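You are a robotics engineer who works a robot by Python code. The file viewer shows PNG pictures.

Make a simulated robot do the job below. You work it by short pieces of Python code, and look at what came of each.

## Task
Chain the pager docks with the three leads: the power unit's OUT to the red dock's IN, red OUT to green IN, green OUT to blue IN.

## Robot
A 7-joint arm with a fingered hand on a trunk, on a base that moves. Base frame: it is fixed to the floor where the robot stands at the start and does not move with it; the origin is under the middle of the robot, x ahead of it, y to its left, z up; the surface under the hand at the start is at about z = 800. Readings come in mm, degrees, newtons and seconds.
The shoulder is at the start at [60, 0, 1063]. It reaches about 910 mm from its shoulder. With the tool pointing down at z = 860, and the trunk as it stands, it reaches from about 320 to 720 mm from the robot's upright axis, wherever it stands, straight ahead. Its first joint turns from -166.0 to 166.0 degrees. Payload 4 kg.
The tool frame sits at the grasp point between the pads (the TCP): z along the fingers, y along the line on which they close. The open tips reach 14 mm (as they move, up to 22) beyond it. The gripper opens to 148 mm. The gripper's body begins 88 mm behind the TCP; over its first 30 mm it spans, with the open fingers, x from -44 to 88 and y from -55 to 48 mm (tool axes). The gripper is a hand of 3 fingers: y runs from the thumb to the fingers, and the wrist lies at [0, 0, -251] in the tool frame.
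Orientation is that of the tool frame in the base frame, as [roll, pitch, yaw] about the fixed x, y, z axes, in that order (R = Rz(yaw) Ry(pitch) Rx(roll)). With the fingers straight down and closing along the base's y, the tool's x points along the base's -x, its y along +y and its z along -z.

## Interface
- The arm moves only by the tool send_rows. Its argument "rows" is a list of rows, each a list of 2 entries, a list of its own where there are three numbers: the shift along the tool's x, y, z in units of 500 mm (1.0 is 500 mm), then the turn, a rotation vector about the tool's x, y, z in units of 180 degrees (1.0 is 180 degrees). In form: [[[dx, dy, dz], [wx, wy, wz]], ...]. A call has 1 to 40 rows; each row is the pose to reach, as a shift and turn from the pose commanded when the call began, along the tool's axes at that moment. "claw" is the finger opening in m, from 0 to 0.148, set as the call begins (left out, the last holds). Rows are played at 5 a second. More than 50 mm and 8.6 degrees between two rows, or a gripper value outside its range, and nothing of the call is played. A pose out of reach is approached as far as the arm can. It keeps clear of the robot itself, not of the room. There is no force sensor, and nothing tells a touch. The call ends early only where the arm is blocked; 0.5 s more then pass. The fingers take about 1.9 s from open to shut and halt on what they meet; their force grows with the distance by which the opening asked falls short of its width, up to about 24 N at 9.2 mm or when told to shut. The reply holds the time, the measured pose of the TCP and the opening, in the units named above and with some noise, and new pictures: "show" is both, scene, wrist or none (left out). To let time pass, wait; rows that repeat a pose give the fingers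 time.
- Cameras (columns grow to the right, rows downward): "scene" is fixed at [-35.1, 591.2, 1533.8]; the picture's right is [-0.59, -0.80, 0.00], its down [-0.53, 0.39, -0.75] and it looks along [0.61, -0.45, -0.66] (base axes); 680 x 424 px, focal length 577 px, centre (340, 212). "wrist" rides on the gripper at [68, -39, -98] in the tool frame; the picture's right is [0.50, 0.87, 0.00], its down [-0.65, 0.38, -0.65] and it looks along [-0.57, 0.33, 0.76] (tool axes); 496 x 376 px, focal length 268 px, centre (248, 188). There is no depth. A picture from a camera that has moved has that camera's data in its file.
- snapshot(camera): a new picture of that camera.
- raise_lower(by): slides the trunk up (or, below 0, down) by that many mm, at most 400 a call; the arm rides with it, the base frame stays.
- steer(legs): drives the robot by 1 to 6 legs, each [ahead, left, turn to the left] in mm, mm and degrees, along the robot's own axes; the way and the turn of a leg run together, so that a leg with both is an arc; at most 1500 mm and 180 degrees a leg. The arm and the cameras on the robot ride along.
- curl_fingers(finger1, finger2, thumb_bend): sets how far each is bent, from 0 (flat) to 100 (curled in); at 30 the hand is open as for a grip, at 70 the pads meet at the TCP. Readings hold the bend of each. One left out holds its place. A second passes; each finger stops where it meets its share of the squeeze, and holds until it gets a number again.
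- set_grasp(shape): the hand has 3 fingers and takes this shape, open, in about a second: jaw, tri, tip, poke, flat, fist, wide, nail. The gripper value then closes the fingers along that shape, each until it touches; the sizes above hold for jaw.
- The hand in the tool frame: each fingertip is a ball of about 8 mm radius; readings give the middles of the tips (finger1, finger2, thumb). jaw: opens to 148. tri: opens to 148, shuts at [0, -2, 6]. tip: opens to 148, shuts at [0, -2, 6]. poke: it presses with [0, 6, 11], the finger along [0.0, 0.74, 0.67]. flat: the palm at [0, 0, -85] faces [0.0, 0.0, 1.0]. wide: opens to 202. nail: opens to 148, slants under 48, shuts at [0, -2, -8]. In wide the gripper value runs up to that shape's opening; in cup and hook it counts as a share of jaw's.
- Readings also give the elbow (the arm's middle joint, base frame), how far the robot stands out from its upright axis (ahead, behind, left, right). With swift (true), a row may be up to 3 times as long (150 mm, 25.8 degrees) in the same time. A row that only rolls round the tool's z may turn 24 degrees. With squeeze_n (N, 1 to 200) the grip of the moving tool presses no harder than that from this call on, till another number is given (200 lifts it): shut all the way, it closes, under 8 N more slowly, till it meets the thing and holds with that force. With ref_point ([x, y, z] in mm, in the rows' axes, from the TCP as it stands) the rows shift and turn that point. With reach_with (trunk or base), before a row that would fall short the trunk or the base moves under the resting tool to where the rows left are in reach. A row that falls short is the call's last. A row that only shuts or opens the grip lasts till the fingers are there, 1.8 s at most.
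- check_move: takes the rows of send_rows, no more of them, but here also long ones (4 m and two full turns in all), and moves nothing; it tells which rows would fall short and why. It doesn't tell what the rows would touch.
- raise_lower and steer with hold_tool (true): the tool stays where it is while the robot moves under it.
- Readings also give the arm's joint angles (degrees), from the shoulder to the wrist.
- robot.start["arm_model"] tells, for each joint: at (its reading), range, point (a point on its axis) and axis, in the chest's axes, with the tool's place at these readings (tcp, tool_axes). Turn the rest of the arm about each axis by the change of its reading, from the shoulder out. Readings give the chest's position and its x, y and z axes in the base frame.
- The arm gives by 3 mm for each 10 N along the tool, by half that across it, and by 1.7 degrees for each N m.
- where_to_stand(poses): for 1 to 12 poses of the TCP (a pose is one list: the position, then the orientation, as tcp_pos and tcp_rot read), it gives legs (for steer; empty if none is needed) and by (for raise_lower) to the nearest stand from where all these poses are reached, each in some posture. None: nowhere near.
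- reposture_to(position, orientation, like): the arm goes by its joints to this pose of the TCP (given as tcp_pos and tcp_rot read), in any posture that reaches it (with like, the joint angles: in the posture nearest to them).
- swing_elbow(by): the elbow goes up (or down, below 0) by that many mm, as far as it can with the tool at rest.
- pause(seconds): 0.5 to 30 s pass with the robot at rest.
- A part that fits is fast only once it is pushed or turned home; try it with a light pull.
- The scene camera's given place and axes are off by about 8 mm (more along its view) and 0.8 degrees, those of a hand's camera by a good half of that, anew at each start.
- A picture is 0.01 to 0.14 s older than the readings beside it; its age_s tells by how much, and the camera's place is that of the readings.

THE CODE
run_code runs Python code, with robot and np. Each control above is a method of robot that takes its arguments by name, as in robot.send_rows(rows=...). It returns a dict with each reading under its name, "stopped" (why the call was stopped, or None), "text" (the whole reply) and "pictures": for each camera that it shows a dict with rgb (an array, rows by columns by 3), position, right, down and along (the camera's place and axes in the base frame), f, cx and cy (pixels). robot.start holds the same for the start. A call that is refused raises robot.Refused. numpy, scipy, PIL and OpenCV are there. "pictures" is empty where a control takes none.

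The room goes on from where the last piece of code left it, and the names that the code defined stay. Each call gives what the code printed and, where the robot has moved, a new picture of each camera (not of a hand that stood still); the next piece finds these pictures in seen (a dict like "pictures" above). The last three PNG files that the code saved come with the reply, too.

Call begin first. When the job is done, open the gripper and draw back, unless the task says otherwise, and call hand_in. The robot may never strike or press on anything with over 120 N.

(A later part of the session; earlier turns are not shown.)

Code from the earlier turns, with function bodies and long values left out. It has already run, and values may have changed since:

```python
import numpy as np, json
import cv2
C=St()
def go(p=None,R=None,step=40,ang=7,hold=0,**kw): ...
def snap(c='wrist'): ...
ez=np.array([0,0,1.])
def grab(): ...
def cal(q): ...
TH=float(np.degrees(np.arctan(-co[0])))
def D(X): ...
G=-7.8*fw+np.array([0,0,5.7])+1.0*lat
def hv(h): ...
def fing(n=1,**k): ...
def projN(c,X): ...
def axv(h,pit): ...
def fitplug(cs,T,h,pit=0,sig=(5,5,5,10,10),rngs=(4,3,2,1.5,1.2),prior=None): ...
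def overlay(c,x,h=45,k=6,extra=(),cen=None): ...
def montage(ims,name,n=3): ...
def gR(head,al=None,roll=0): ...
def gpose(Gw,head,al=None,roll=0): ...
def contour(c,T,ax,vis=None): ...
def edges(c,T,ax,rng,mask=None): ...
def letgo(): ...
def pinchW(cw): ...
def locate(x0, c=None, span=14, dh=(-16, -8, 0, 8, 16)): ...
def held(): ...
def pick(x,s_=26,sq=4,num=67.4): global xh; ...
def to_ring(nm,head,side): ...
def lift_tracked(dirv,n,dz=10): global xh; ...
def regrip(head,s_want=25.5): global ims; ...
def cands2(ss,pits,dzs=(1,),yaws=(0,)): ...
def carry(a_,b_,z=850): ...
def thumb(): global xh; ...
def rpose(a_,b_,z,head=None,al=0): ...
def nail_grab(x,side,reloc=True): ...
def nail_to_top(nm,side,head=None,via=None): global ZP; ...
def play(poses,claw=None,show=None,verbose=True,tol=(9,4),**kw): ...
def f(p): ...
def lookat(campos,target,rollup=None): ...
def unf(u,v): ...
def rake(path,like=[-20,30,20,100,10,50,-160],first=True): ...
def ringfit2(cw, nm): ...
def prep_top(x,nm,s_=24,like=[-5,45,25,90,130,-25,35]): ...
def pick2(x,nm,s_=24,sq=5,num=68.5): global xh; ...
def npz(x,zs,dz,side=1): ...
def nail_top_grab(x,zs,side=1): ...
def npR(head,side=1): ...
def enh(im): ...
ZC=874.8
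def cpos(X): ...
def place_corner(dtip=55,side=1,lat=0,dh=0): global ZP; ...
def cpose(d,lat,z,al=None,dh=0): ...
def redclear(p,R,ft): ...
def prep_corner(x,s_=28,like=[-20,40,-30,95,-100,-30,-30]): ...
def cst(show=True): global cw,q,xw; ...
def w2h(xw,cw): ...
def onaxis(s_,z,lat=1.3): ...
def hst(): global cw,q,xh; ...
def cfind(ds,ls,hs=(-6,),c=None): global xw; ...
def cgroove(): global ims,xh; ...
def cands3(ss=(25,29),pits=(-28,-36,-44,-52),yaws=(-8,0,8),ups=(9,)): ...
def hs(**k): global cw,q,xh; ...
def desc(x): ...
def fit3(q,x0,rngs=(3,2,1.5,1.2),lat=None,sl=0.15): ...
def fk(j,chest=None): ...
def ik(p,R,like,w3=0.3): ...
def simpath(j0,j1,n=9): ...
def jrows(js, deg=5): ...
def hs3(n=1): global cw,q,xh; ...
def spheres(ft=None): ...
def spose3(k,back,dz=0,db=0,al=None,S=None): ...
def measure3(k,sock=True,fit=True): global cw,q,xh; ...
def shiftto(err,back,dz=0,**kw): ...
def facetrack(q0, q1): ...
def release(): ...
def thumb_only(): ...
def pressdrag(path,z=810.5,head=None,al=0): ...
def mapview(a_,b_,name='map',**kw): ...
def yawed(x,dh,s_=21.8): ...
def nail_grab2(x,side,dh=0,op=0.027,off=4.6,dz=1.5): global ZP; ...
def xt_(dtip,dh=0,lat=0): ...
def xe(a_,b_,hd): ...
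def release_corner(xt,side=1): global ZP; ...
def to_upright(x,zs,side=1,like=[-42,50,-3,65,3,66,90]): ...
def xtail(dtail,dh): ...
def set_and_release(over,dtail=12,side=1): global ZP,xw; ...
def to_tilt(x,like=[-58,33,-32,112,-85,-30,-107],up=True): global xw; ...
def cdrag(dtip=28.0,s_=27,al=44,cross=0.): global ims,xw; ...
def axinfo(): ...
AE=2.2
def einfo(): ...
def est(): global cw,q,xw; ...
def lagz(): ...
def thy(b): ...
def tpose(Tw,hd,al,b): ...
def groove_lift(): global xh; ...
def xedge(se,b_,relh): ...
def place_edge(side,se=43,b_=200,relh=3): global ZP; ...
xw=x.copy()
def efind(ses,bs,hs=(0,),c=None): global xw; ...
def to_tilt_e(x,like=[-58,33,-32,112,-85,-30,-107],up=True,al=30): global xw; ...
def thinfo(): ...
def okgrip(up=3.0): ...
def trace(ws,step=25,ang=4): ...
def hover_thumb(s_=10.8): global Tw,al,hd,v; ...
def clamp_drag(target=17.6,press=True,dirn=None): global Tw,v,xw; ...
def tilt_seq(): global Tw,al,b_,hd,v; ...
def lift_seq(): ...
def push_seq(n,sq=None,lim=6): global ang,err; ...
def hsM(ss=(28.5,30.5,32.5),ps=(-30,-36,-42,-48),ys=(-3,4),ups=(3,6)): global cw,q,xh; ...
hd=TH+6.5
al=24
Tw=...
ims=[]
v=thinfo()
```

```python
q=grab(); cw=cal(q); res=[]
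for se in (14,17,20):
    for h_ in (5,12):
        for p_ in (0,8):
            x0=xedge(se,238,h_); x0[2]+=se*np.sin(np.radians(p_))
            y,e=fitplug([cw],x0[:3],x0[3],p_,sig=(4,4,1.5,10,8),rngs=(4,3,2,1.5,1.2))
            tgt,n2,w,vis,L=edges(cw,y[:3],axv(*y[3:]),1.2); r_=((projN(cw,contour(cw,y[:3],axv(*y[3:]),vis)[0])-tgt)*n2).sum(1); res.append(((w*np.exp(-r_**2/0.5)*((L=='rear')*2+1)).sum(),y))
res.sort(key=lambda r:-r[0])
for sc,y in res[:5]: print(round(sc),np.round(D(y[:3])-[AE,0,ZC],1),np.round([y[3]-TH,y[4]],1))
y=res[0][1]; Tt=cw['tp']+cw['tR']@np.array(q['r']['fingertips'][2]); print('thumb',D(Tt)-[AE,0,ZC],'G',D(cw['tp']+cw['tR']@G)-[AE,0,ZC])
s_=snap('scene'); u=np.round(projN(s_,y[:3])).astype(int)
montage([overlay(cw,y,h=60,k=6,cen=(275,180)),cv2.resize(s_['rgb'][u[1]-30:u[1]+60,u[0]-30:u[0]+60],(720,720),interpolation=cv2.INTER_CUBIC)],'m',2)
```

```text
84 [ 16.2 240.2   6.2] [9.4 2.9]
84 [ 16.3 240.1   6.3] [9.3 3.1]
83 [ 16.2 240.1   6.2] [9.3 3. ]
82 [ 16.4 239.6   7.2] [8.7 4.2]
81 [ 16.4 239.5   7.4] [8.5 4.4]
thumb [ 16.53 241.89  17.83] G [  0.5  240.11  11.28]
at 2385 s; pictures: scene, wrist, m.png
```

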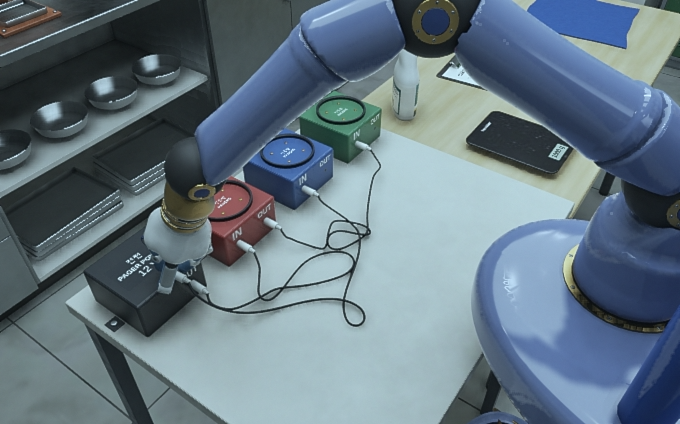

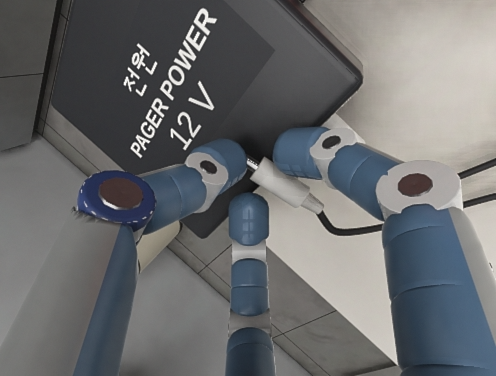

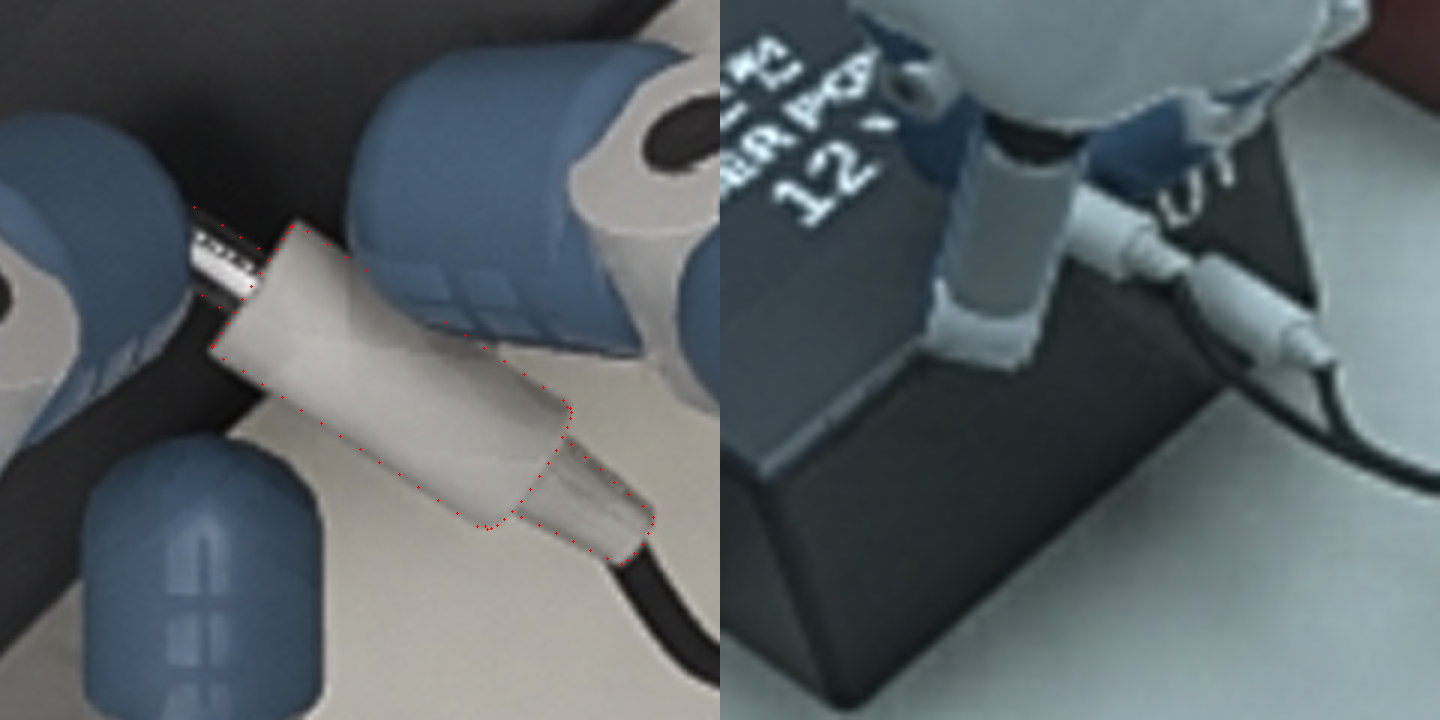

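```python
ims=[]; xw=res[0][1].copy()
def est2():
    global xw,cw,q
    q=grab(); cw=cal(q); best=None
    for ds in (0,-3,3):
        x0=xw.copy(); x0[:3]+=hv(xw[3])*ds
        y,e=fitplug([cw],x0[:3],x0[3],x0[4],sig=(4,4,1.,8,5),rngs=(4,3,2,1.5,1.2),prior=[x0[0],x0[1],ZC+6.3,x0[3],0])
        tgt,n2,w,vis,L=edges(cw,y[:3],axv(*y[3:]),1.2); r_=((projN(cw,contour(cw,y[:3],axv(*y[3:]),vis)[0])-tgt)*n2).sum(1); sc=(w*np.exp(-r_**2/0.5)*((L=='rear')*2+1)).sum()
        if best is None or sc>best[0]: best=(sc,y)
    xw=best[1]; Gm=cw['tp']+cw['tR']@G; ax=hv(xw[3]); s_=(xw[:3]-Gm)@ax; off=Gm-(xw[:3]-ax*s_)
    print('sc %.0f edge at s %.1f tip b %.1f head %.1f pitch %.1f'%(best[0],*einfo(),xw[4]),'| G',np.round(D(Gm)-[AE,0,ZC],1),'s %.1f lat %.1f'%(s_,off@hv(xw[3]+90)),q['r']['fingertips'])
    ims.append(overlay(cw,xw,h=60,k=3,cen=(265,180))); return s_,off@hv(xw[3]+90)
go(hold=0,verbose=False,squeeze_n=4)
fing(1,finger1=64.6,finger2=65.3); fing(1,finger1=65.6,finger2=66.6); est2()
fing(1,finger1=67.0,finger2=68.0); est2()
montage(ims,'m',3)
```

```text
fingers [64.0, 64.0, 69.0] [[17.5, 9.5, 4.5], [-15.8, 9.9, 5.7], [0.0, -9.6, 6.3]] 11.9
fingers [65.0, 65.0, 69.0] [[15.6, 7.6, 5.1], [-15.3, 8.6, 6.5], [0.1, -9.2, 5.7]] 7.8
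sc 74 edge at s 14.4 tip b 241.2 head 11.0 pitch 1.7 | G [ -1.4 239.5  10.4] s 15.5 lat 1.2 [[15.7, 8.0, 6.2], [-15.3, 8.6, 6.5], [0.0, -8.5, 5.3]]
fingers [66.0, 67.0, 69.0] [[13.2, 6.8, 6.2], [-12.1, 7.6, 6.4], [0.0, -8.5, 5.3]] 5.6
sc 75 edge at s 16.5 tip b 239.5 head 10.6 pitch -0.3 | G [ -0.1 238.2  10.3] s 16.2 lat 1.8 [[13.2, 6.8, 6.2], [-12.1, 7.6, 6.4], [0.0, -8.5, 5.3]]
at 2389 s; pictures: scene, wrist, m.png
```

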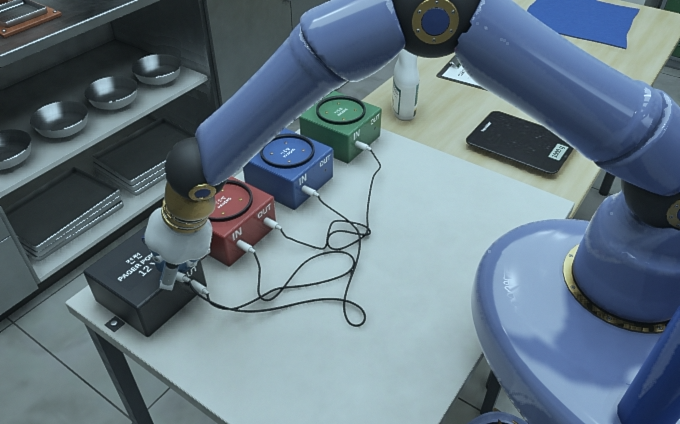

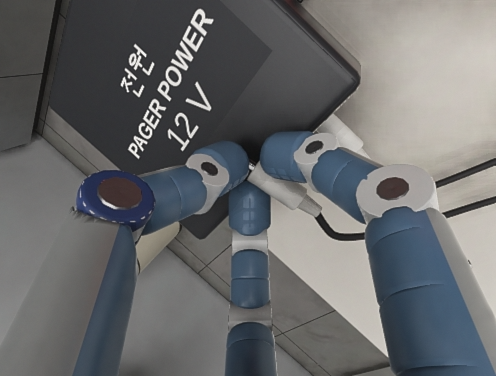

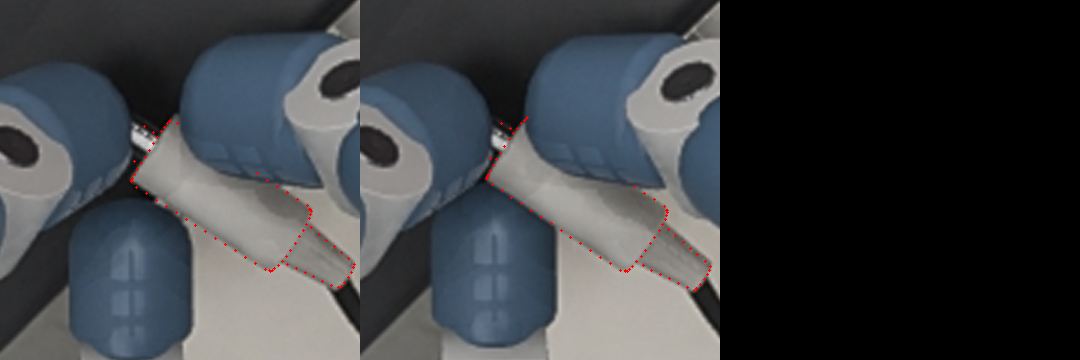

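```python
ims=[]
fing(1,finger1=68.2,finger2=68.4); s0,la=est2()
for dd in (3,4,5,5):
    mv=hv(TH+2)*dd; go(C.p+mv,step=1,hold=1,verbose=False); xw[:3]+=mv*.9; s1,la=est2()
    if s1<s0-2.8 or abs(la-1.4)>3: print('not following'); break
montage(ims,'m',3)
```

```text
fingers [66.0, 67.0, 69.0] [[13.2, 6.8, 6.2], [-12.0, 6.1, 5.6], [0.4, -9.0, 6.9]] 5.6
sc 76 edge at s 16.1 tip b 239.4 head 8.6 pitch -0.4 | G [ -0.9 238.3  10.4] s 16.8 lat 1.4 [[13.2, 6.8, 6.2], [-12.0, 6.1, 5.6], [-0.5, -10.4, 5.5]]
sc 80 edge at s 18.2 tip b 239.3 head 9.3 pitch -0.7 | G [  1.4 238.   10.8] s 16.6 lat 1.4 [[12.8, 5.8, 6.1], [-12.0, 6.1, 5.6], [-0.5, -10.4, 5.5]]
sc 74 edge at s 22.4 tip b 239.7 head 9.5 pitch -0.8 | G [  5.5 238.4  10.1] s 16.5 lat 1.4 [[12.8, 5.8, 6.1], [-12.0, 6.1, 5.6], [0.6, -9.3, 5.6]]
sc 76 edge at s 27.3 tip b 240.7 head 10.9 pitch -0.8 | G [ 10.8 239.3  10.4] s 16.0 lat 1.7 [[12.8, 5.8, 6.1], [-12.0, 6.1, 5.6], [0.6, -9.3, 5.6]]
sc 73 edge at s 33.1 tip b 239.3 head 10.2 pitch -0.0 | G [ 15.6 239.9   9.8] s 16.7 lat 3.5 [[12.8, 5.8, 6.1], [-12.0, 6.1, 5.6], [0.6, -9.3, 5.6]]
at 2398 s; pictures: scene, wrist, m.png
```

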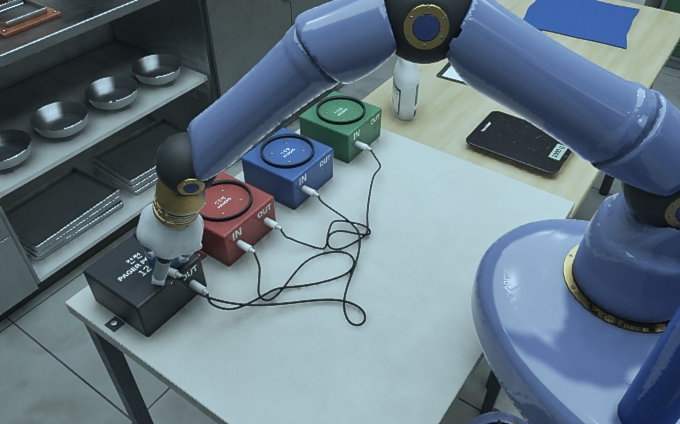

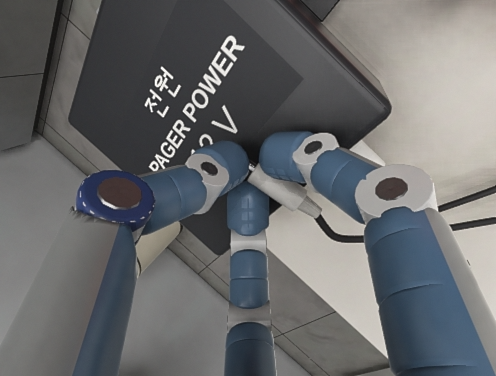

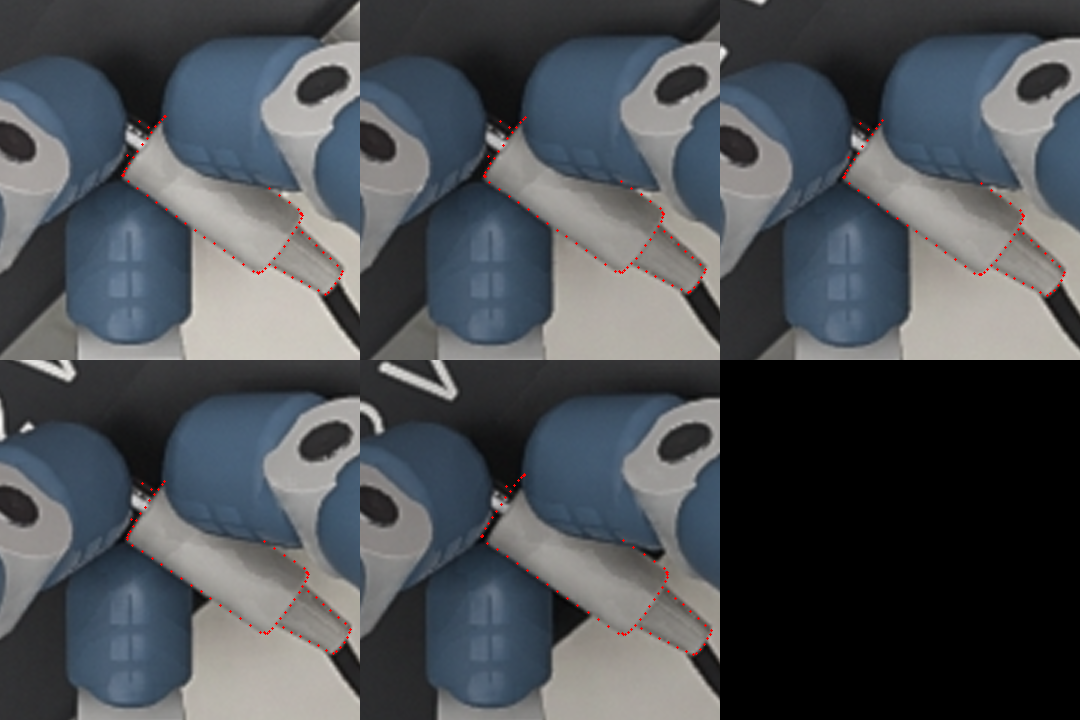

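```python
ims=[]
Gc=C.p+C.R@G; hd=TH-2; go(*gpose(Gc,hd,al),step=1,ang=1.5,hold=1,verbose=False); xw=yawed(xw,-6,16.5); est2()
fing(1,finger1=65,finger2=65); fing(1,finger1=63.5,finger2=63.5); est2()
go(C.p+[0,0,8],step=1.5,hold=1,verbose=False); est2()
montage(ims,'m',3)
```

```text
sc 56 edge at s 33.2 tip b 238.7 head 5.9 pitch -0.5 | G [ 16.6 238.9  10. ] s 16.2 lat 1.8 [[12.8, 5.8, 6.1], [-12.0, 6.1, 5.6], [0.6, -9.3, 5.6]]
fingers [66.0, 67.0, 69.0] [[13.3, 6.7, 4.0], [-14.4, 6.9, 4.9], [0.2, -10.3, 6.4]] 7.2
fingers [66.0, 66.0, 69.0] [[16.0, 7.8, 4.3], [-15.2, 7.1, 4.9], [0.2, -10.3, 6.4]] 8.0
sc 71 edge at s 32.9 tip b 239.9 head 10.2 pitch -0.3 | G [ 17.4 238.6   9. ] s 15.0 lat 1.4 [[16.0, 7.8, 4.3], [-15.2, 7.1, 4.9], [0.2, -10.3, 6.4]]
sc 68 edge at s 31.6 tip b 242.2 head 13.9 pitch 5.3 | G [ 16.9 238.8  16.7] s 14.2 lat -0.0 [[18.0, 10.3, 5.9], [-17.8, 9.9, 6.5], [0.1, -8.8, 4.6]]
at 2403 s; pictures: scene, wrist, m.png
```

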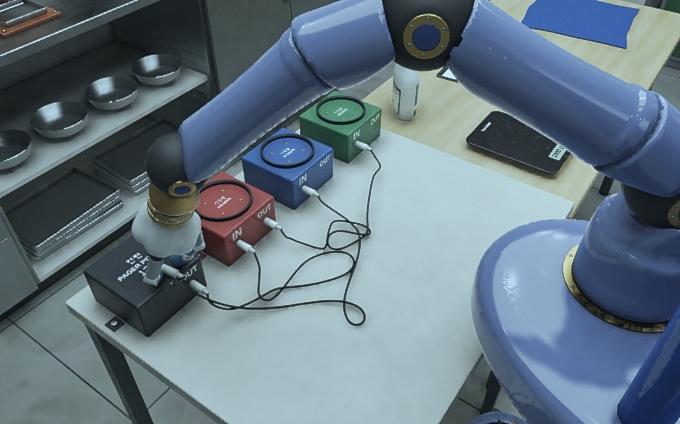

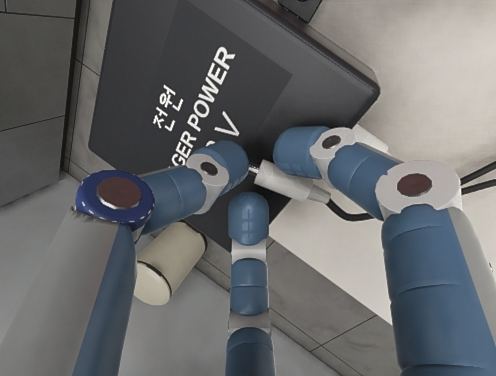

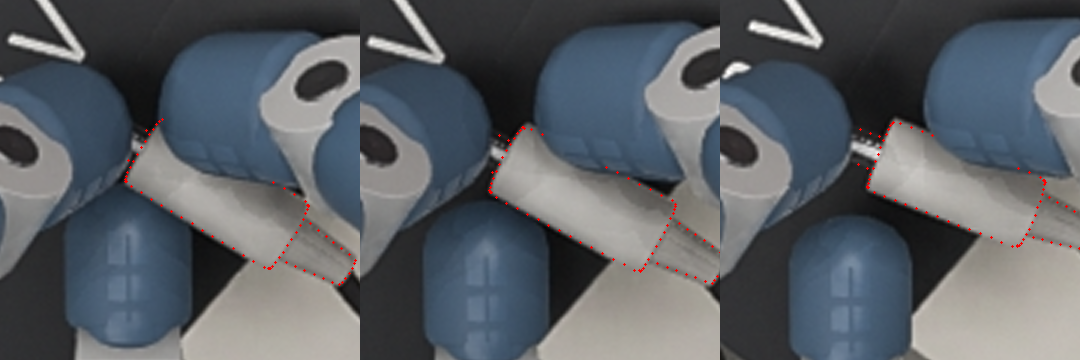

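```python
ims=[]; hd=TH+10; al=24
go(C.p+[0,0,5],step=2,hold=0,verbose=False)
go(*tpose(onaxis(10.5,29,1.0),hd,al,69),step=2.5,ang=2.5,hold=1,verbose=False); est2(); v=thinfo()
go(*tpose(onaxis(10.5,24,1.0),hd,al,69),step=2,hold=2,verbose=False); est2(); v=thinfo()
montage(ims,'m',3)
```

```text
sc 41 edge at s 30.9 tip b 243.5 head 16.2 pitch 2.6 | G [  3.6 238.5  22.3] s 26.5 lat 2.5 [[18.0, 10.3, 5.9], [-17.8, 9.9, 6.5], [0.1, -8.8, 4.6]]
   thumb s,lat,z [11.9  0.8 30.1] thumb a-AE 18.0
sc 41 edge at s 31.4 tip b 243.4 head 15.5 pitch 3.1 | G [  4.1 239.8  15.6] s 26.2 lat 3.5 [[18.0, 10.3, 5.9], [-17.8, 9.9, 6.5], [0.1, -8.8, 4.6]]
   thumb s,lat,z [11.6  2.  23.4] thumb a-AE 18.6
at 2408 s; pictures: scene, wrist, m.png
```

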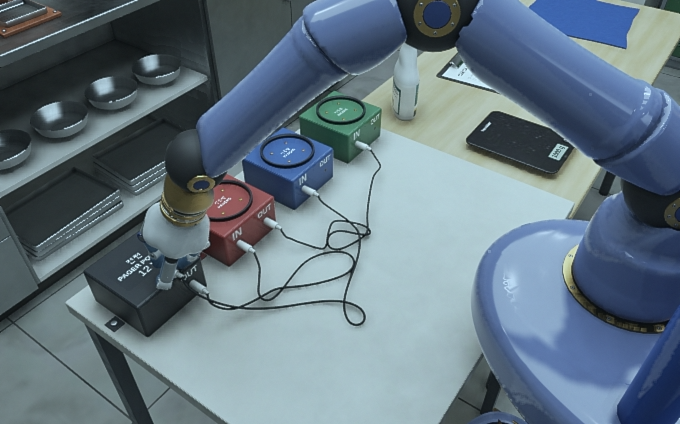

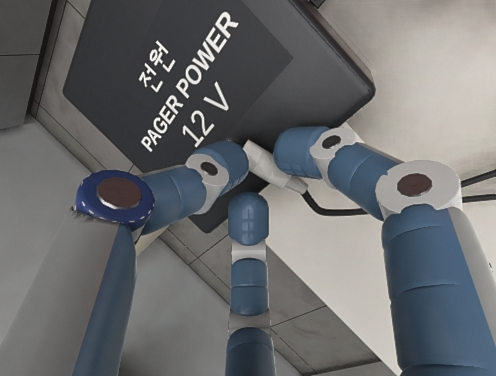

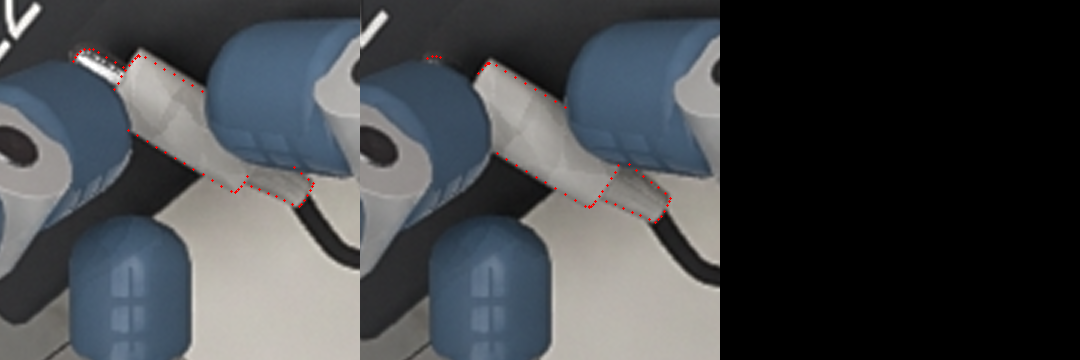

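```python
def edgefit(c,ps=(0,5,10,15),x0=None):
    x0=xw if x0 is None else x0; out=[]
    for p_ in ps:
        best=None
        for dh in (0,-6):
            T=D(x0[:3]); se=(T[0]-AE+1)/np.cos(np.radians(x0[3]-TH)); z=ZC+6+se*np.sin(np.radians(p_))
            d=x0[:3]-c['position']; T2=c['position']+d*(z-c['position'][2])/d[2]
            y,e=fitplug([c],T2,x0[3]+dh,p_,sig=(4,4,.1,10,.1),rngs=(4,3,2,1.5,1.2))
            tgt,n2,w,vis,L=edges(c,y[:3],axv(*y[3:]),1.2); r_=((projN(c,contour(c,y[:3],axv(*y[3:]),vis)[0])-tgt)*n2).sum(1); sc=(w*np.exp(-r_**2/0.5)*((L=='rear')*2+1)).sum()
            if best is None or sc>best[0]: best=(sc,y,np.sqrt((w*r_**2).sum()/w.sum()))
        out.append(best); y=best[1]; print(p_,round(best[0]),round(best[2],2),np.round(D(y[:3])-[AE,0,ZC],1),np.round([y[3]-TH,y[4]],1))
    return out
out=edgefit(cw); montage([overlay(cw,o[1],h=45,k=5,cen=(272,168)) for o in out],'m',4)
```

```text
0 38 0.71 [ 30.2 243.2   6. ] [16.3  0. ]
5 53 0.56 [ 30.8 241.6   8.8] [13.2  5. ]
10 37 0.66 [ 30.8 240.3  11.6] [11.3 10. ]
15 36 0.71 [ 30.6 239.4  14.4] [10.2 15. ]
at 2408 s; pictures: m.png
```

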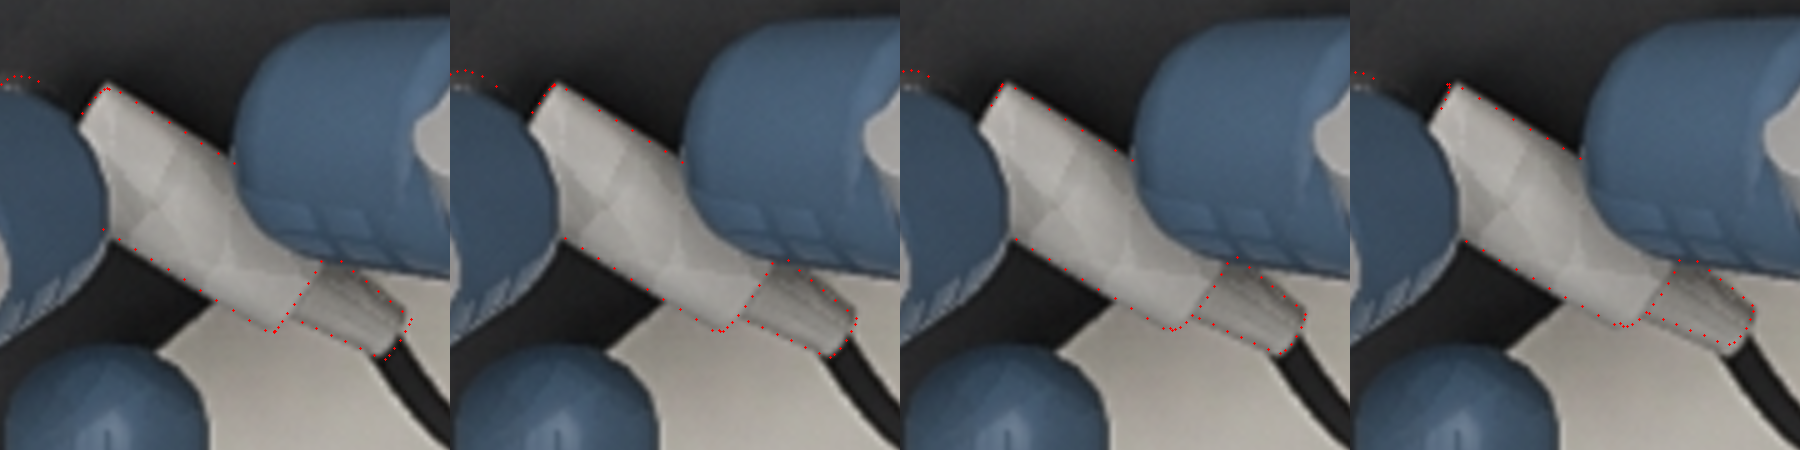

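```python
ims=[]; xw=out[1][1].copy(); xw[2]=ZC+6; xw[4]=0; hd=TH+10
Tw=onaxis(10.6,24,0.6); go(*tpose(Tw,hd,al,69),step=1,hold=1,verbose=False,squeeze_n=5); fing(1,thumb_bend=69)
Tw[2]=ZC+20; go(*tpose(Tw,hd,al,69),step=1,hold=2,verbose=False); est(); v=thinfo()
Tw[2]=ZC+17.3; go(*tpose(Tw,hd,al,69),step=1,hold=2,verbose=False); est(); v=thinfo()
montage(ims,'m',3)
```

```text
fingers [63.0, 63.0, 69.0] [[18.0, 10.3, 5.9], [-17.8, 9.9, 6.5], [0.1, -8.8, 4.6]] 11.8
sc 68 edge at s 32.4 tip b 241.2 head 14.0 | G [  4.5 237.8  13.2] s 26.9 lat 3.2 cmdz 12.9 [[18.0, 10.3, 5.9], [-17.8, 9.9, 6.5], [0.1, -8.8, 4.6]]
   thumb s,lat,z [12.3  2.1 21. ] thumb a-AE 19.0
sc 62 edge at s 33.0 tip b 241.3 head 13.8 | G [  4.7 238.4  11.3] s 27.3 lat 3.7 cmdz 10.2 [[18.0, 10.3, 5.9], [-17.8, 9.9, 6.5], [-0.3, -8.7, 6.5]]
   thumb s,lat,z [11.9  2.9 17.4] thumb a-AE 19.8
at 2413 s; pictures: scene, wrist, m.png
```

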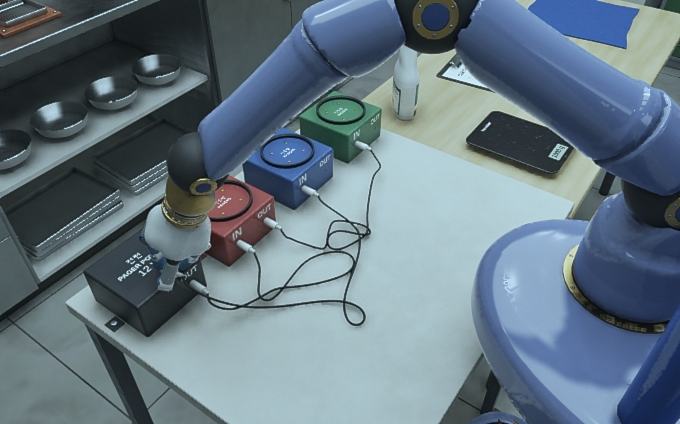

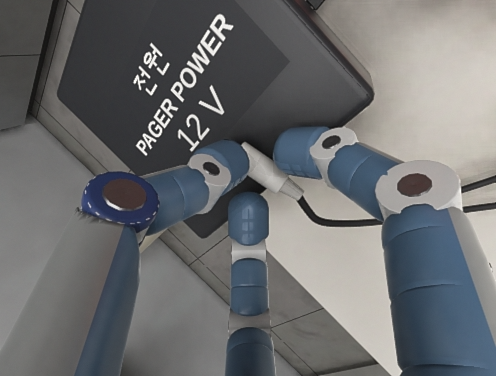

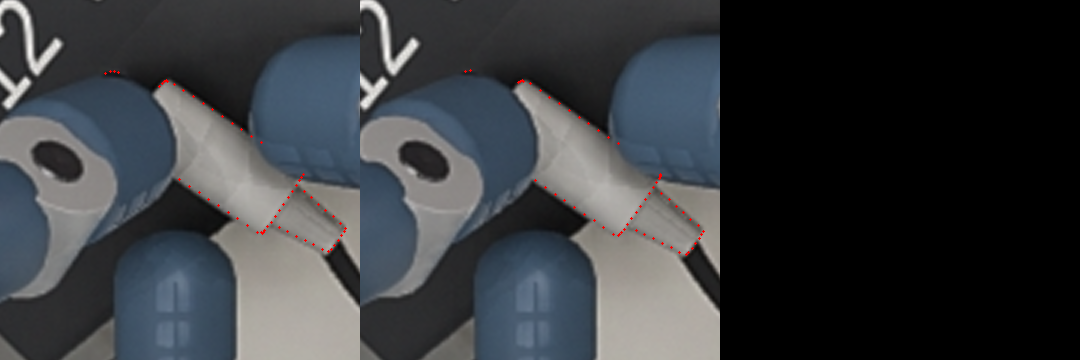

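```python
ims=[]
Tw=Tw-hv(hd+90)*2.6; go(*tpose(Tw,hd,al,69),step=1,hold=2,verbose=False); xw[:3]-=hv(hd+90)*1.3; est(); v=thinfo()
for i in range(2):
    if abs(v[1]-1.2)>2 or v[0]>14.3: break
    mv=-hv(xw[3])*4.5; Tw=Tw+mv-hv(hd+90)*np.clip(v[1]-1.2,-1.2,1.2)*.6; go(*tpose(Tw,hd,al,69),step=1.5,hold=1,verbose=False); xw[:3]+=mv*.75; est(); v=thinfo()
montage(ims,'m',3)
```

```text
sc 70 edge at s 33.3 tip b 240.9 head 14.2 | G [  5.5 235.9  11.6] s 27.2 lat 1.8 cmdz 10.2 [[17.9, 11.1, 5.9], [-16.5, 9.9, 5.9], [0.1, -9.6, 5.7]]
   thumb s,lat,z [11.4  0.5 18.8] thumb a-AE 21.1
sc 64 edge at s 28.9 tip b 240.1 head 11.6 | G [ -0.6 235.9  11.5] s 29.1 lat 1.6 cmdz 10.2 [[17.9, 11.1, 5.9], [-18.0, 10.1, 5.8], [0.0, -10.9, 5.4]]
   thumb s,lat,z [12.2  1.1 19.5] thumb a-AE 16.1
sc 58 edge at s 25.4 tip b 238.4 head 11.5 | G [ -3.1 233.1  11.4] s 28.5 lat 0.4 cmdz 10.2 [[17.9, 9.5, 5.9], [-18.0, 10.1, 5.8], [-0.2, -7.1, 4.8]]
   thumb s,lat,z [15.3  0.2 18.4] thumb a-AE 9.9
at 2420 s; pictures: scene, wrist, m.png
```

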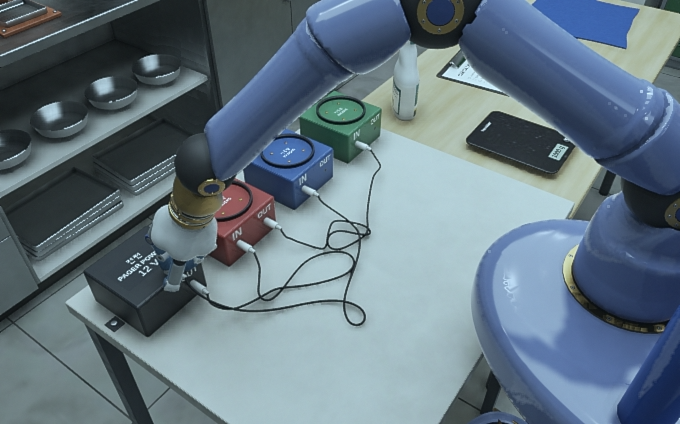

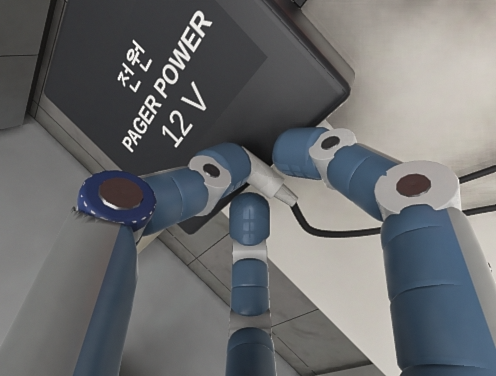

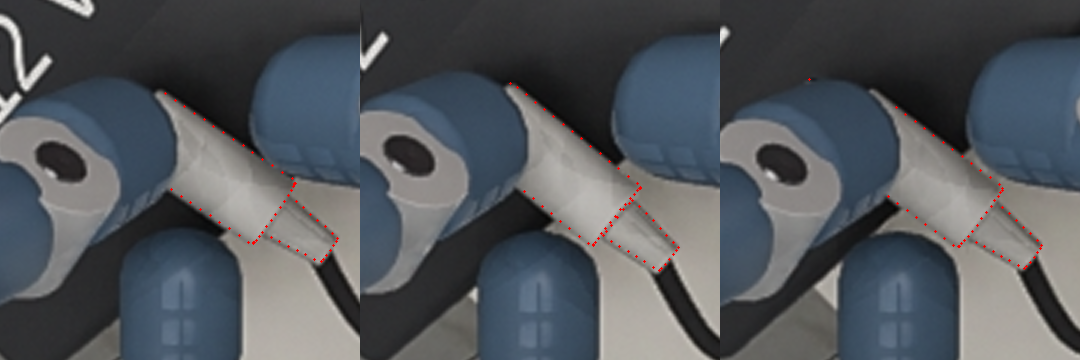

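```python
ims=[]
Tw[2]=ZC+17.0
for i in range(2):
    mv=-hv(xw[3])*4.0; Tw=Tw+mv-hv(hd+90)*np.clip(v[1]-1.2,-1.2,1.2)*.6; go(*tpose(Tw,hd,al,69),step=1.3,hold=1,verbose=False); xw[:3]+=mv*.85; s_,la=est(); v=thinfo()
    if abs(v[1]-1.2)>2.2 or s_>32: print('STOP'); break
montage(ims,'m',3)
```

```text
sc 64 edge at s 23.7 tip b 238.8 head 11.0 | G [ -6.9 233.7  11.2] s 30.6 lat 0.7 cmdz 9.9 [[17.9, 9.5, 5.9], [-18.0, 10.1, 5.8], [-0.2, -9.4, 6.9]]
   thumb s,lat,z [14.5  0.6 17.2] thumb a-AE 8.9
sc 77 edge at s 21.3 tip b 238.6 head 10.7 | G [-11.4 234.   10.8] s 32.7 lat 1.5 cmdz 9.9 [[17.9, 9.5, 5.9], [-18.0, 10.1, 5.8], [-0.1, -11.7, 7.1]]
   thumb s,lat,z [14.4  1.3 17.6] thumb a-AE 6.6
STOP
at 2423 s; pictures: scene, wrist, m.png
```

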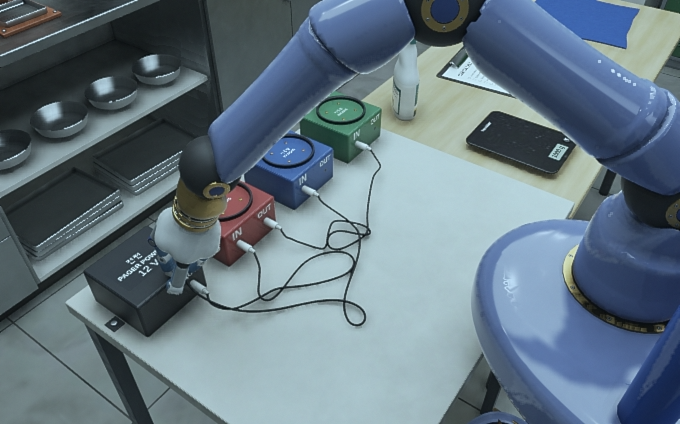

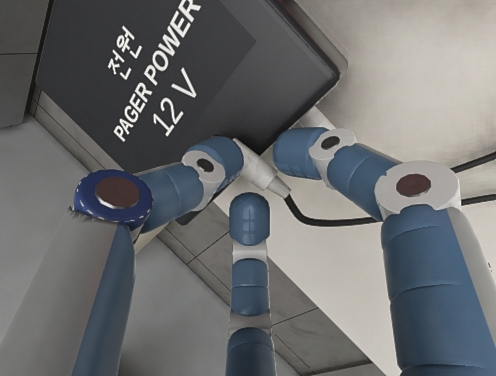

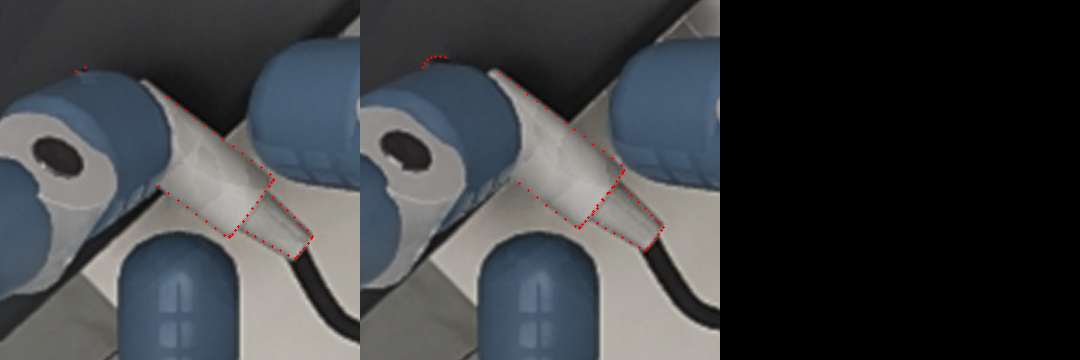

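```python
ims=[]
for al,b_,db,dh in ((27,68.6,1.5,-1),(32,68.1,1.0,-1.3),(37,67.6,0.5,-1.3)):
    hd+=dh; Tw=Tw-hv(hd)*db-hv(hd+90)*np.clip(v[1]-1.0,-1.5,1.5)*.4
    go(*tpose(Tw,hd,al,b_),step=1.2,ang=1.7,hold=1,verbose=False); s_,la=est(); v=thinfo()
    if abs(v[1]-1.2)>2.6 or s_>35.5: print('STOP'); break
print(hd-TH); montage(ims,'m',3)
```

```text
sc 69 edge at s 19.9 tip b 238.3 head 8.1 | G [-13.9 233.5  10.6] s 34.0 lat -0.0 cmdz 8.6 [[17.9, 9.5, 5.9], [-18.0, 10.1, 5.8], [-0.6, -13.1, 7.1]]
   thumb s,lat,z [14.8  0.9 18.9] thumb a-AE 5.0
sc 63 edge at s 20.1 tip b 238.4 head 8.8 | G [-14.9 234.1   8. ] s 35.0 lat 1.1 cmdz 6.7 [[17.9, 9.5, 5.9], [-18.0, 10.1, 5.8], [0.7, -13.3, 6.9]]
   thumb s,lat,z [16.5  0.  18.2] thumb a-AE 3.5
sc 82 edge at s 19.0 tip b 237.8 head 8.6 | G [-17.  234.    6.5] s 36.0 lat 1.6 cmdz 4.8 [[17.9, 9.5, 5.9], [-18.0, 10.1, 5.8], [0.0, -15.7, 8.6]]
   thumb s,lat,z [15.5  0.7 18.3] thumb a-AE 3.4
STOP
6.399999999999999
at 2428 s; pictures: scene, wrist, m.png
```

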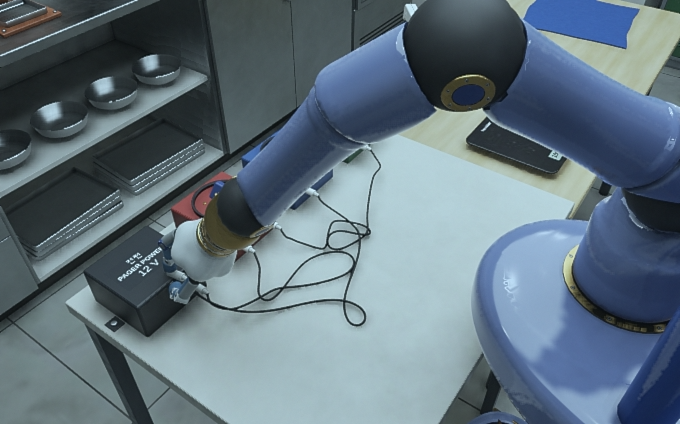

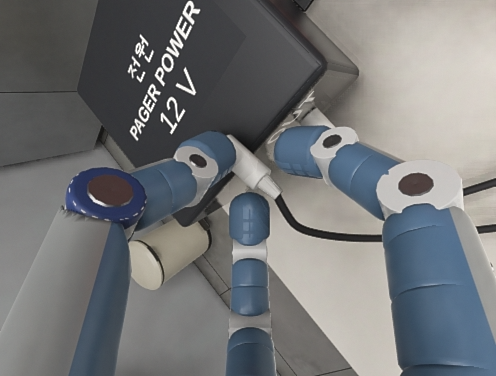

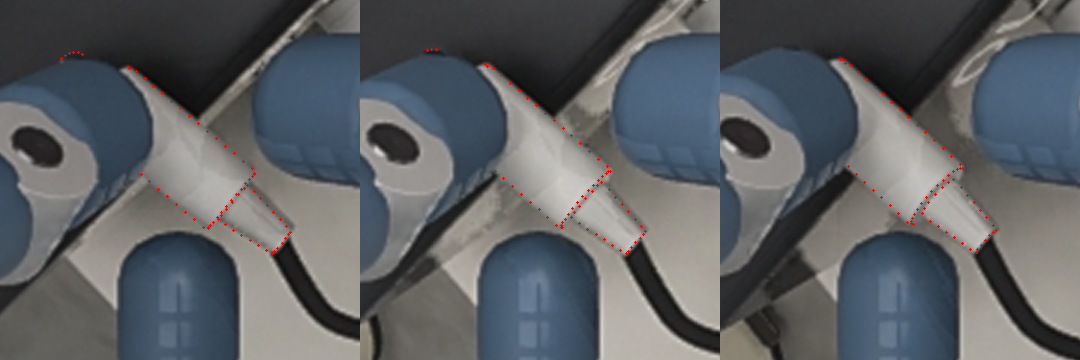

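```python
ims=[]
Gc=C.p+C.R@G; d0=23.6; T0=Gc+hv(hd)*d0*np.cos(np.radians(al))+ez*d0*np.sin(np.radians(al)); print(D(T0)-[AE,0,ZC])
for al,dz,db in ((41,-.6,0),(44.5,-1.3,0.2),(47.5,-2,0.4)):
    hd-=0.3; Gn=T0+ez*dz-hv(hd)*(db+d0*np.cos(np.radians(al)))-ez*d0*np.sin(np.radians(al))
    go(*gpose(Gn,hd,al),step=1.2,ang=1.3,hold=1,verbose=False); s_,la=est(); v=thinfo()
    if abs(v[1]-1.2)>2.6 or s_>37: print('STOP'); break
print(hd-TH,q['r']['bend']); montage(ims,'m',3)
```

```text
[  3.31 235.27  18.96]
sc 82 edge at s 19.4 tip b 238.6 head 8.5 | G [-15.3 235.3   4.4] s 34.6 lat 1.8 cmdz 2.9 [[18.8, 9.9, 5.8], [-18.0, 10.1, 5.8], [0.0, -15.7, 8.6]]
   thumb s,lat,z [15.   1.  17.7] thumb a-AE 4.2
sc 99 edge at s 19.4 tip b 238.2 head 8.2 | G [-15.1 235.1   2.9] s 34.5 lat 1.8 cmdz 1.1 [[18.8, 9.9, 5.8], [-18.0, 10.1, 5.8], [0.0, -15.7, 8.6]]
   thumb s,lat,z [15.7  1.1 17.4] thumb a-AE 3.5
sc 94 edge at s 19.4 tip b 238.2 head 8.3 | G [-14.1 235.4   2.3] s 33.4 lat 2.0 cmdz -0.4 [[18.8, 9.9, 5.8], [-18.0, 10.1, 5.8], [0.0, -15.7, 8.6]]
   thumb s,lat,z [15.5  1.1 17.8] thumb a-AE 3.7
5.4999999999999964 [63.0, 63.0, 68.0]
at 2432 s; pictures: scene, wrist, m.png
```

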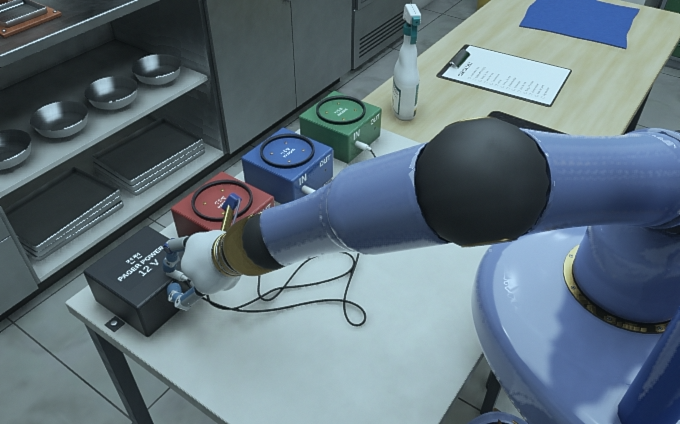

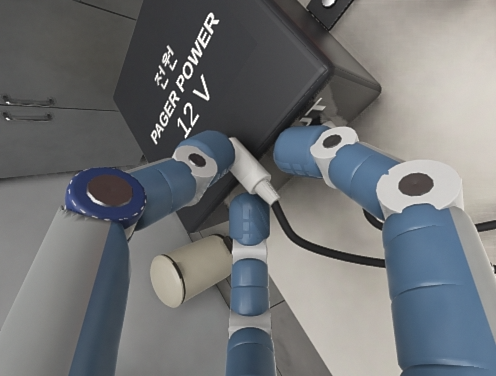

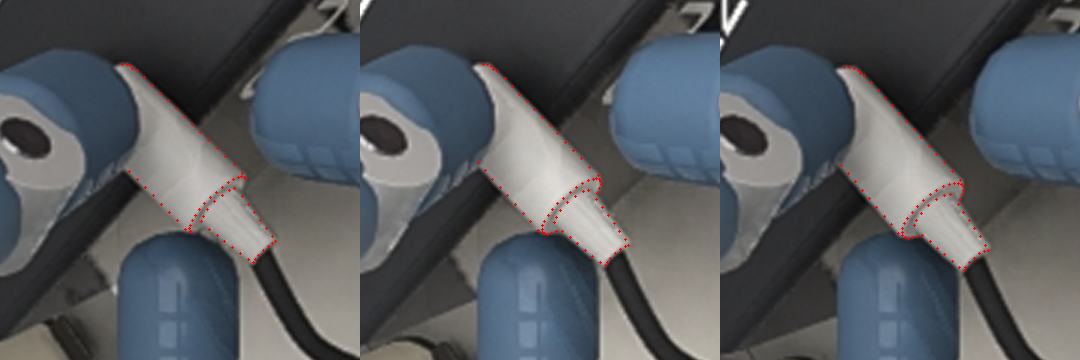

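```python
ims=[]
toff=np.array([0,-15.7,8.6]); T0=C.p+C.R@toff; print(D(T0)-[AE,0,ZC])
for al,dz,db in ((50.5,0.2,0.3),(53.5,0.4,0.8)):
    R=gR(hd,al); go(T0+ez*dz-hv(hd)*db-R@toff,R,step=1.2,ang=1.3,hold=1,verbose=False); s_,la=est(); v=thinfo()
    if abs(v[1]-1.2)>2.6: print('STOP'); break
print(hd-TH,q['r']['bend'],q['r']['joint angles']); montage(ims,'m',3)
```

```text
[  4.97 235.43  14.92]
sc 87 edge at s 19.9 tip b 237.9 head 8.2 | G [-13.5 235.3   1.4] s 33.2 lat 2.3 cmdz -1.2 [[18.8, 9.9, 5.8], [-18.0, 10.1, 5.8], [0.2, -15.9, 9.0]]
   thumb s,lat,z [15.7  1.2 17.7] thumb a-AE 4.0
sc 87 edge at s 20.2 tip b 238.4 head 8.3 | G [-12.5 235.8  -0.5] s 32.5 lat 2.1 cmdz -1.8 [[18.8, 9.9, 5.8], [-18.0, 10.1, 5.8], [0.2, -15.9, 9.0]]
   thumb s,lat,z [15.9  1.1 16.7] thumb a-AE 4.1
5.4999999999999964 [63.0, 63.0, 68.0] [-96.5, 71.3, -54.1, 107.0, -11.1, -19.6, -104.7]
at 2435 s; pictures: scene, wrist, m.png
```

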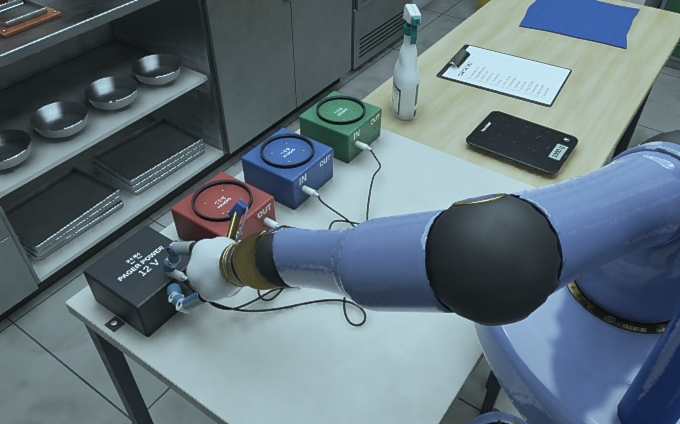

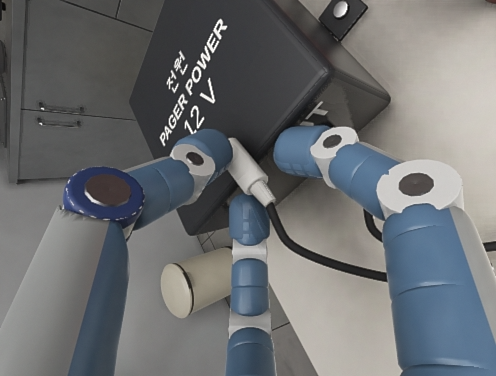

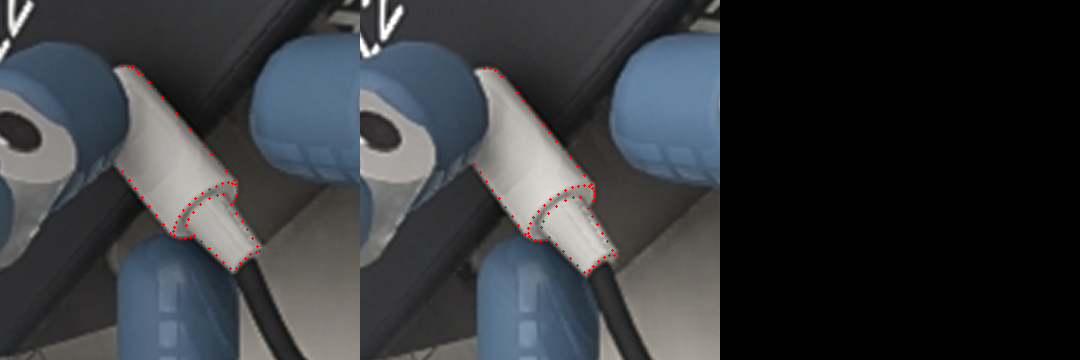

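```python
ims=[]
go(C.p+ez*1.0-hv(hd)*0.8-hv(hd+90)*0.4,step=0.5,hold=2,verbose=False); s_,la=est(); v=thinfo()
go(C.p+ez*0.6-hv(hd)*0.4,step=0.5,hold=2,verbose=False); s_,la=est(); v=thinfo()
print(hd-TH,q['r']['bend']); montage(ims,'m',3)
```

```text
sc 85 edge at s 19.9 tip b 237.6 head 8.4 | G [-14.  234.5  -0.1] s 33.7 lat 1.9 cmdz -0.8 [[18.8, 9.9, 5.8], [-18.0, 10.1, 5.8], [0.1, -18.6, 9.4]]
   thumb s,lat,z [15.1  0.8 18.9] thumb a-AE 4.6
sc 84 edge at s 19.9 tip b 237.6 head 8.1 | G [-14.2 234.6   0.2] s 33.9 lat 1.8 cmdz -0.2 [[18.8, 9.9, 5.8], [-18.0, 10.1, 5.8], [0.1, -18.6, 9.4]]
   thumb s,lat,z [15.3  0.9 19.3] thumb a-AE 4.4
5.4999999999999964 [63.0, 63.0, 67.0]
at 2438 s; pictures: scene, wrist, m.png
```

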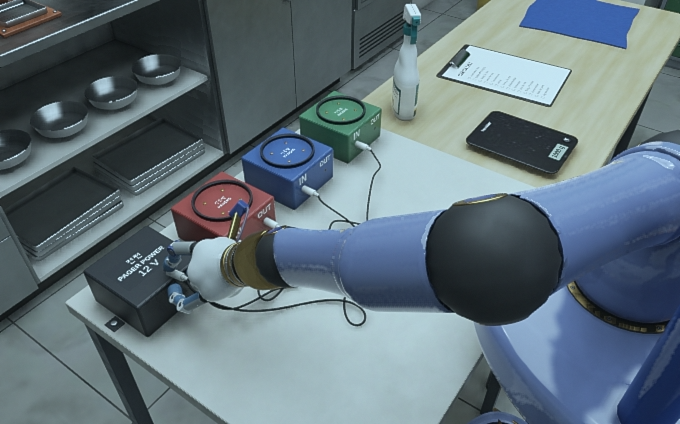

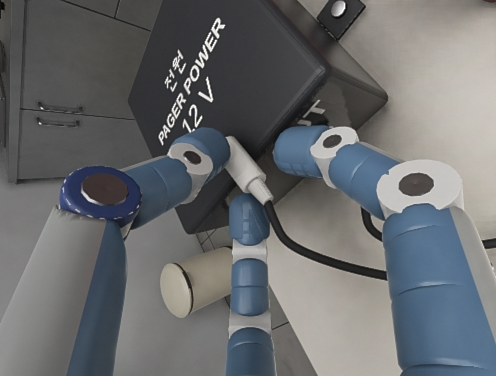

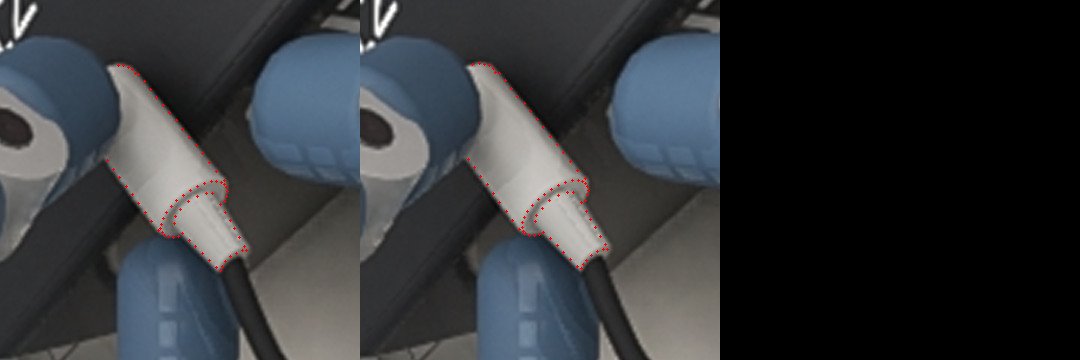

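```python
ims=[]
Gc=C.p+C.R@G; hd-=2; go(*gpose(Gc+hv(hd)*2.0-ez*0.3,hd,al),step=0.7,ang=1,hold=2,verbose=False); s_,la=est(); v=thinfo()
xh=w2h(xw,cw)
for b in (65.3,66.4,67.4): fing(1,finger1=b,finger2=b)
hs3(1); print(okgrip(3.5))
montage(ims,'m',3)
```

```text
sc 87 edge at s 20.7 tip b 237.4 head 8.5 | G [-11.7 234.7   0.6] s 32.3 lat 2.1 cmdz -0.5 [[18.8, 9.9, 5.8], [-18.0, 10.1, 5.8], [0.0, -17.8, 8.7]]
   thumb s,lat,z [14.8  0.6 19.5] thumb a-AE 5.7
fingers [64.0, 65.0, 67.0] [[15.7, 9.0, 5.9], [-15.4, 9.3, 6.3], [0.0, -17.8, 8.7]] 17.1
fingers [64.0, 66.0, 67.0] [[15.9, 9.1, 6.7], [-13.4, 7.8, 6.6], [0.0, -17.8, 8.7]] 16.7
fingers [64.0, 67.0, 67.0] [[16.8, 8.6, 6.0], [-12.3, 6.7, 5.9], [0.0, -17.8, 8.7]] 16.6
score 91 s 33.9 lat -1.6 up 5.9 yaw 5.3 pitch -14.3 [[16.8, 8.6, 6.0], [-12.3, 6.7, 5.9], [0.0, -17.8, 8.7]]
CHECK FAILED
False
at 2443 s; pictures: scene, wrist, m.png
```

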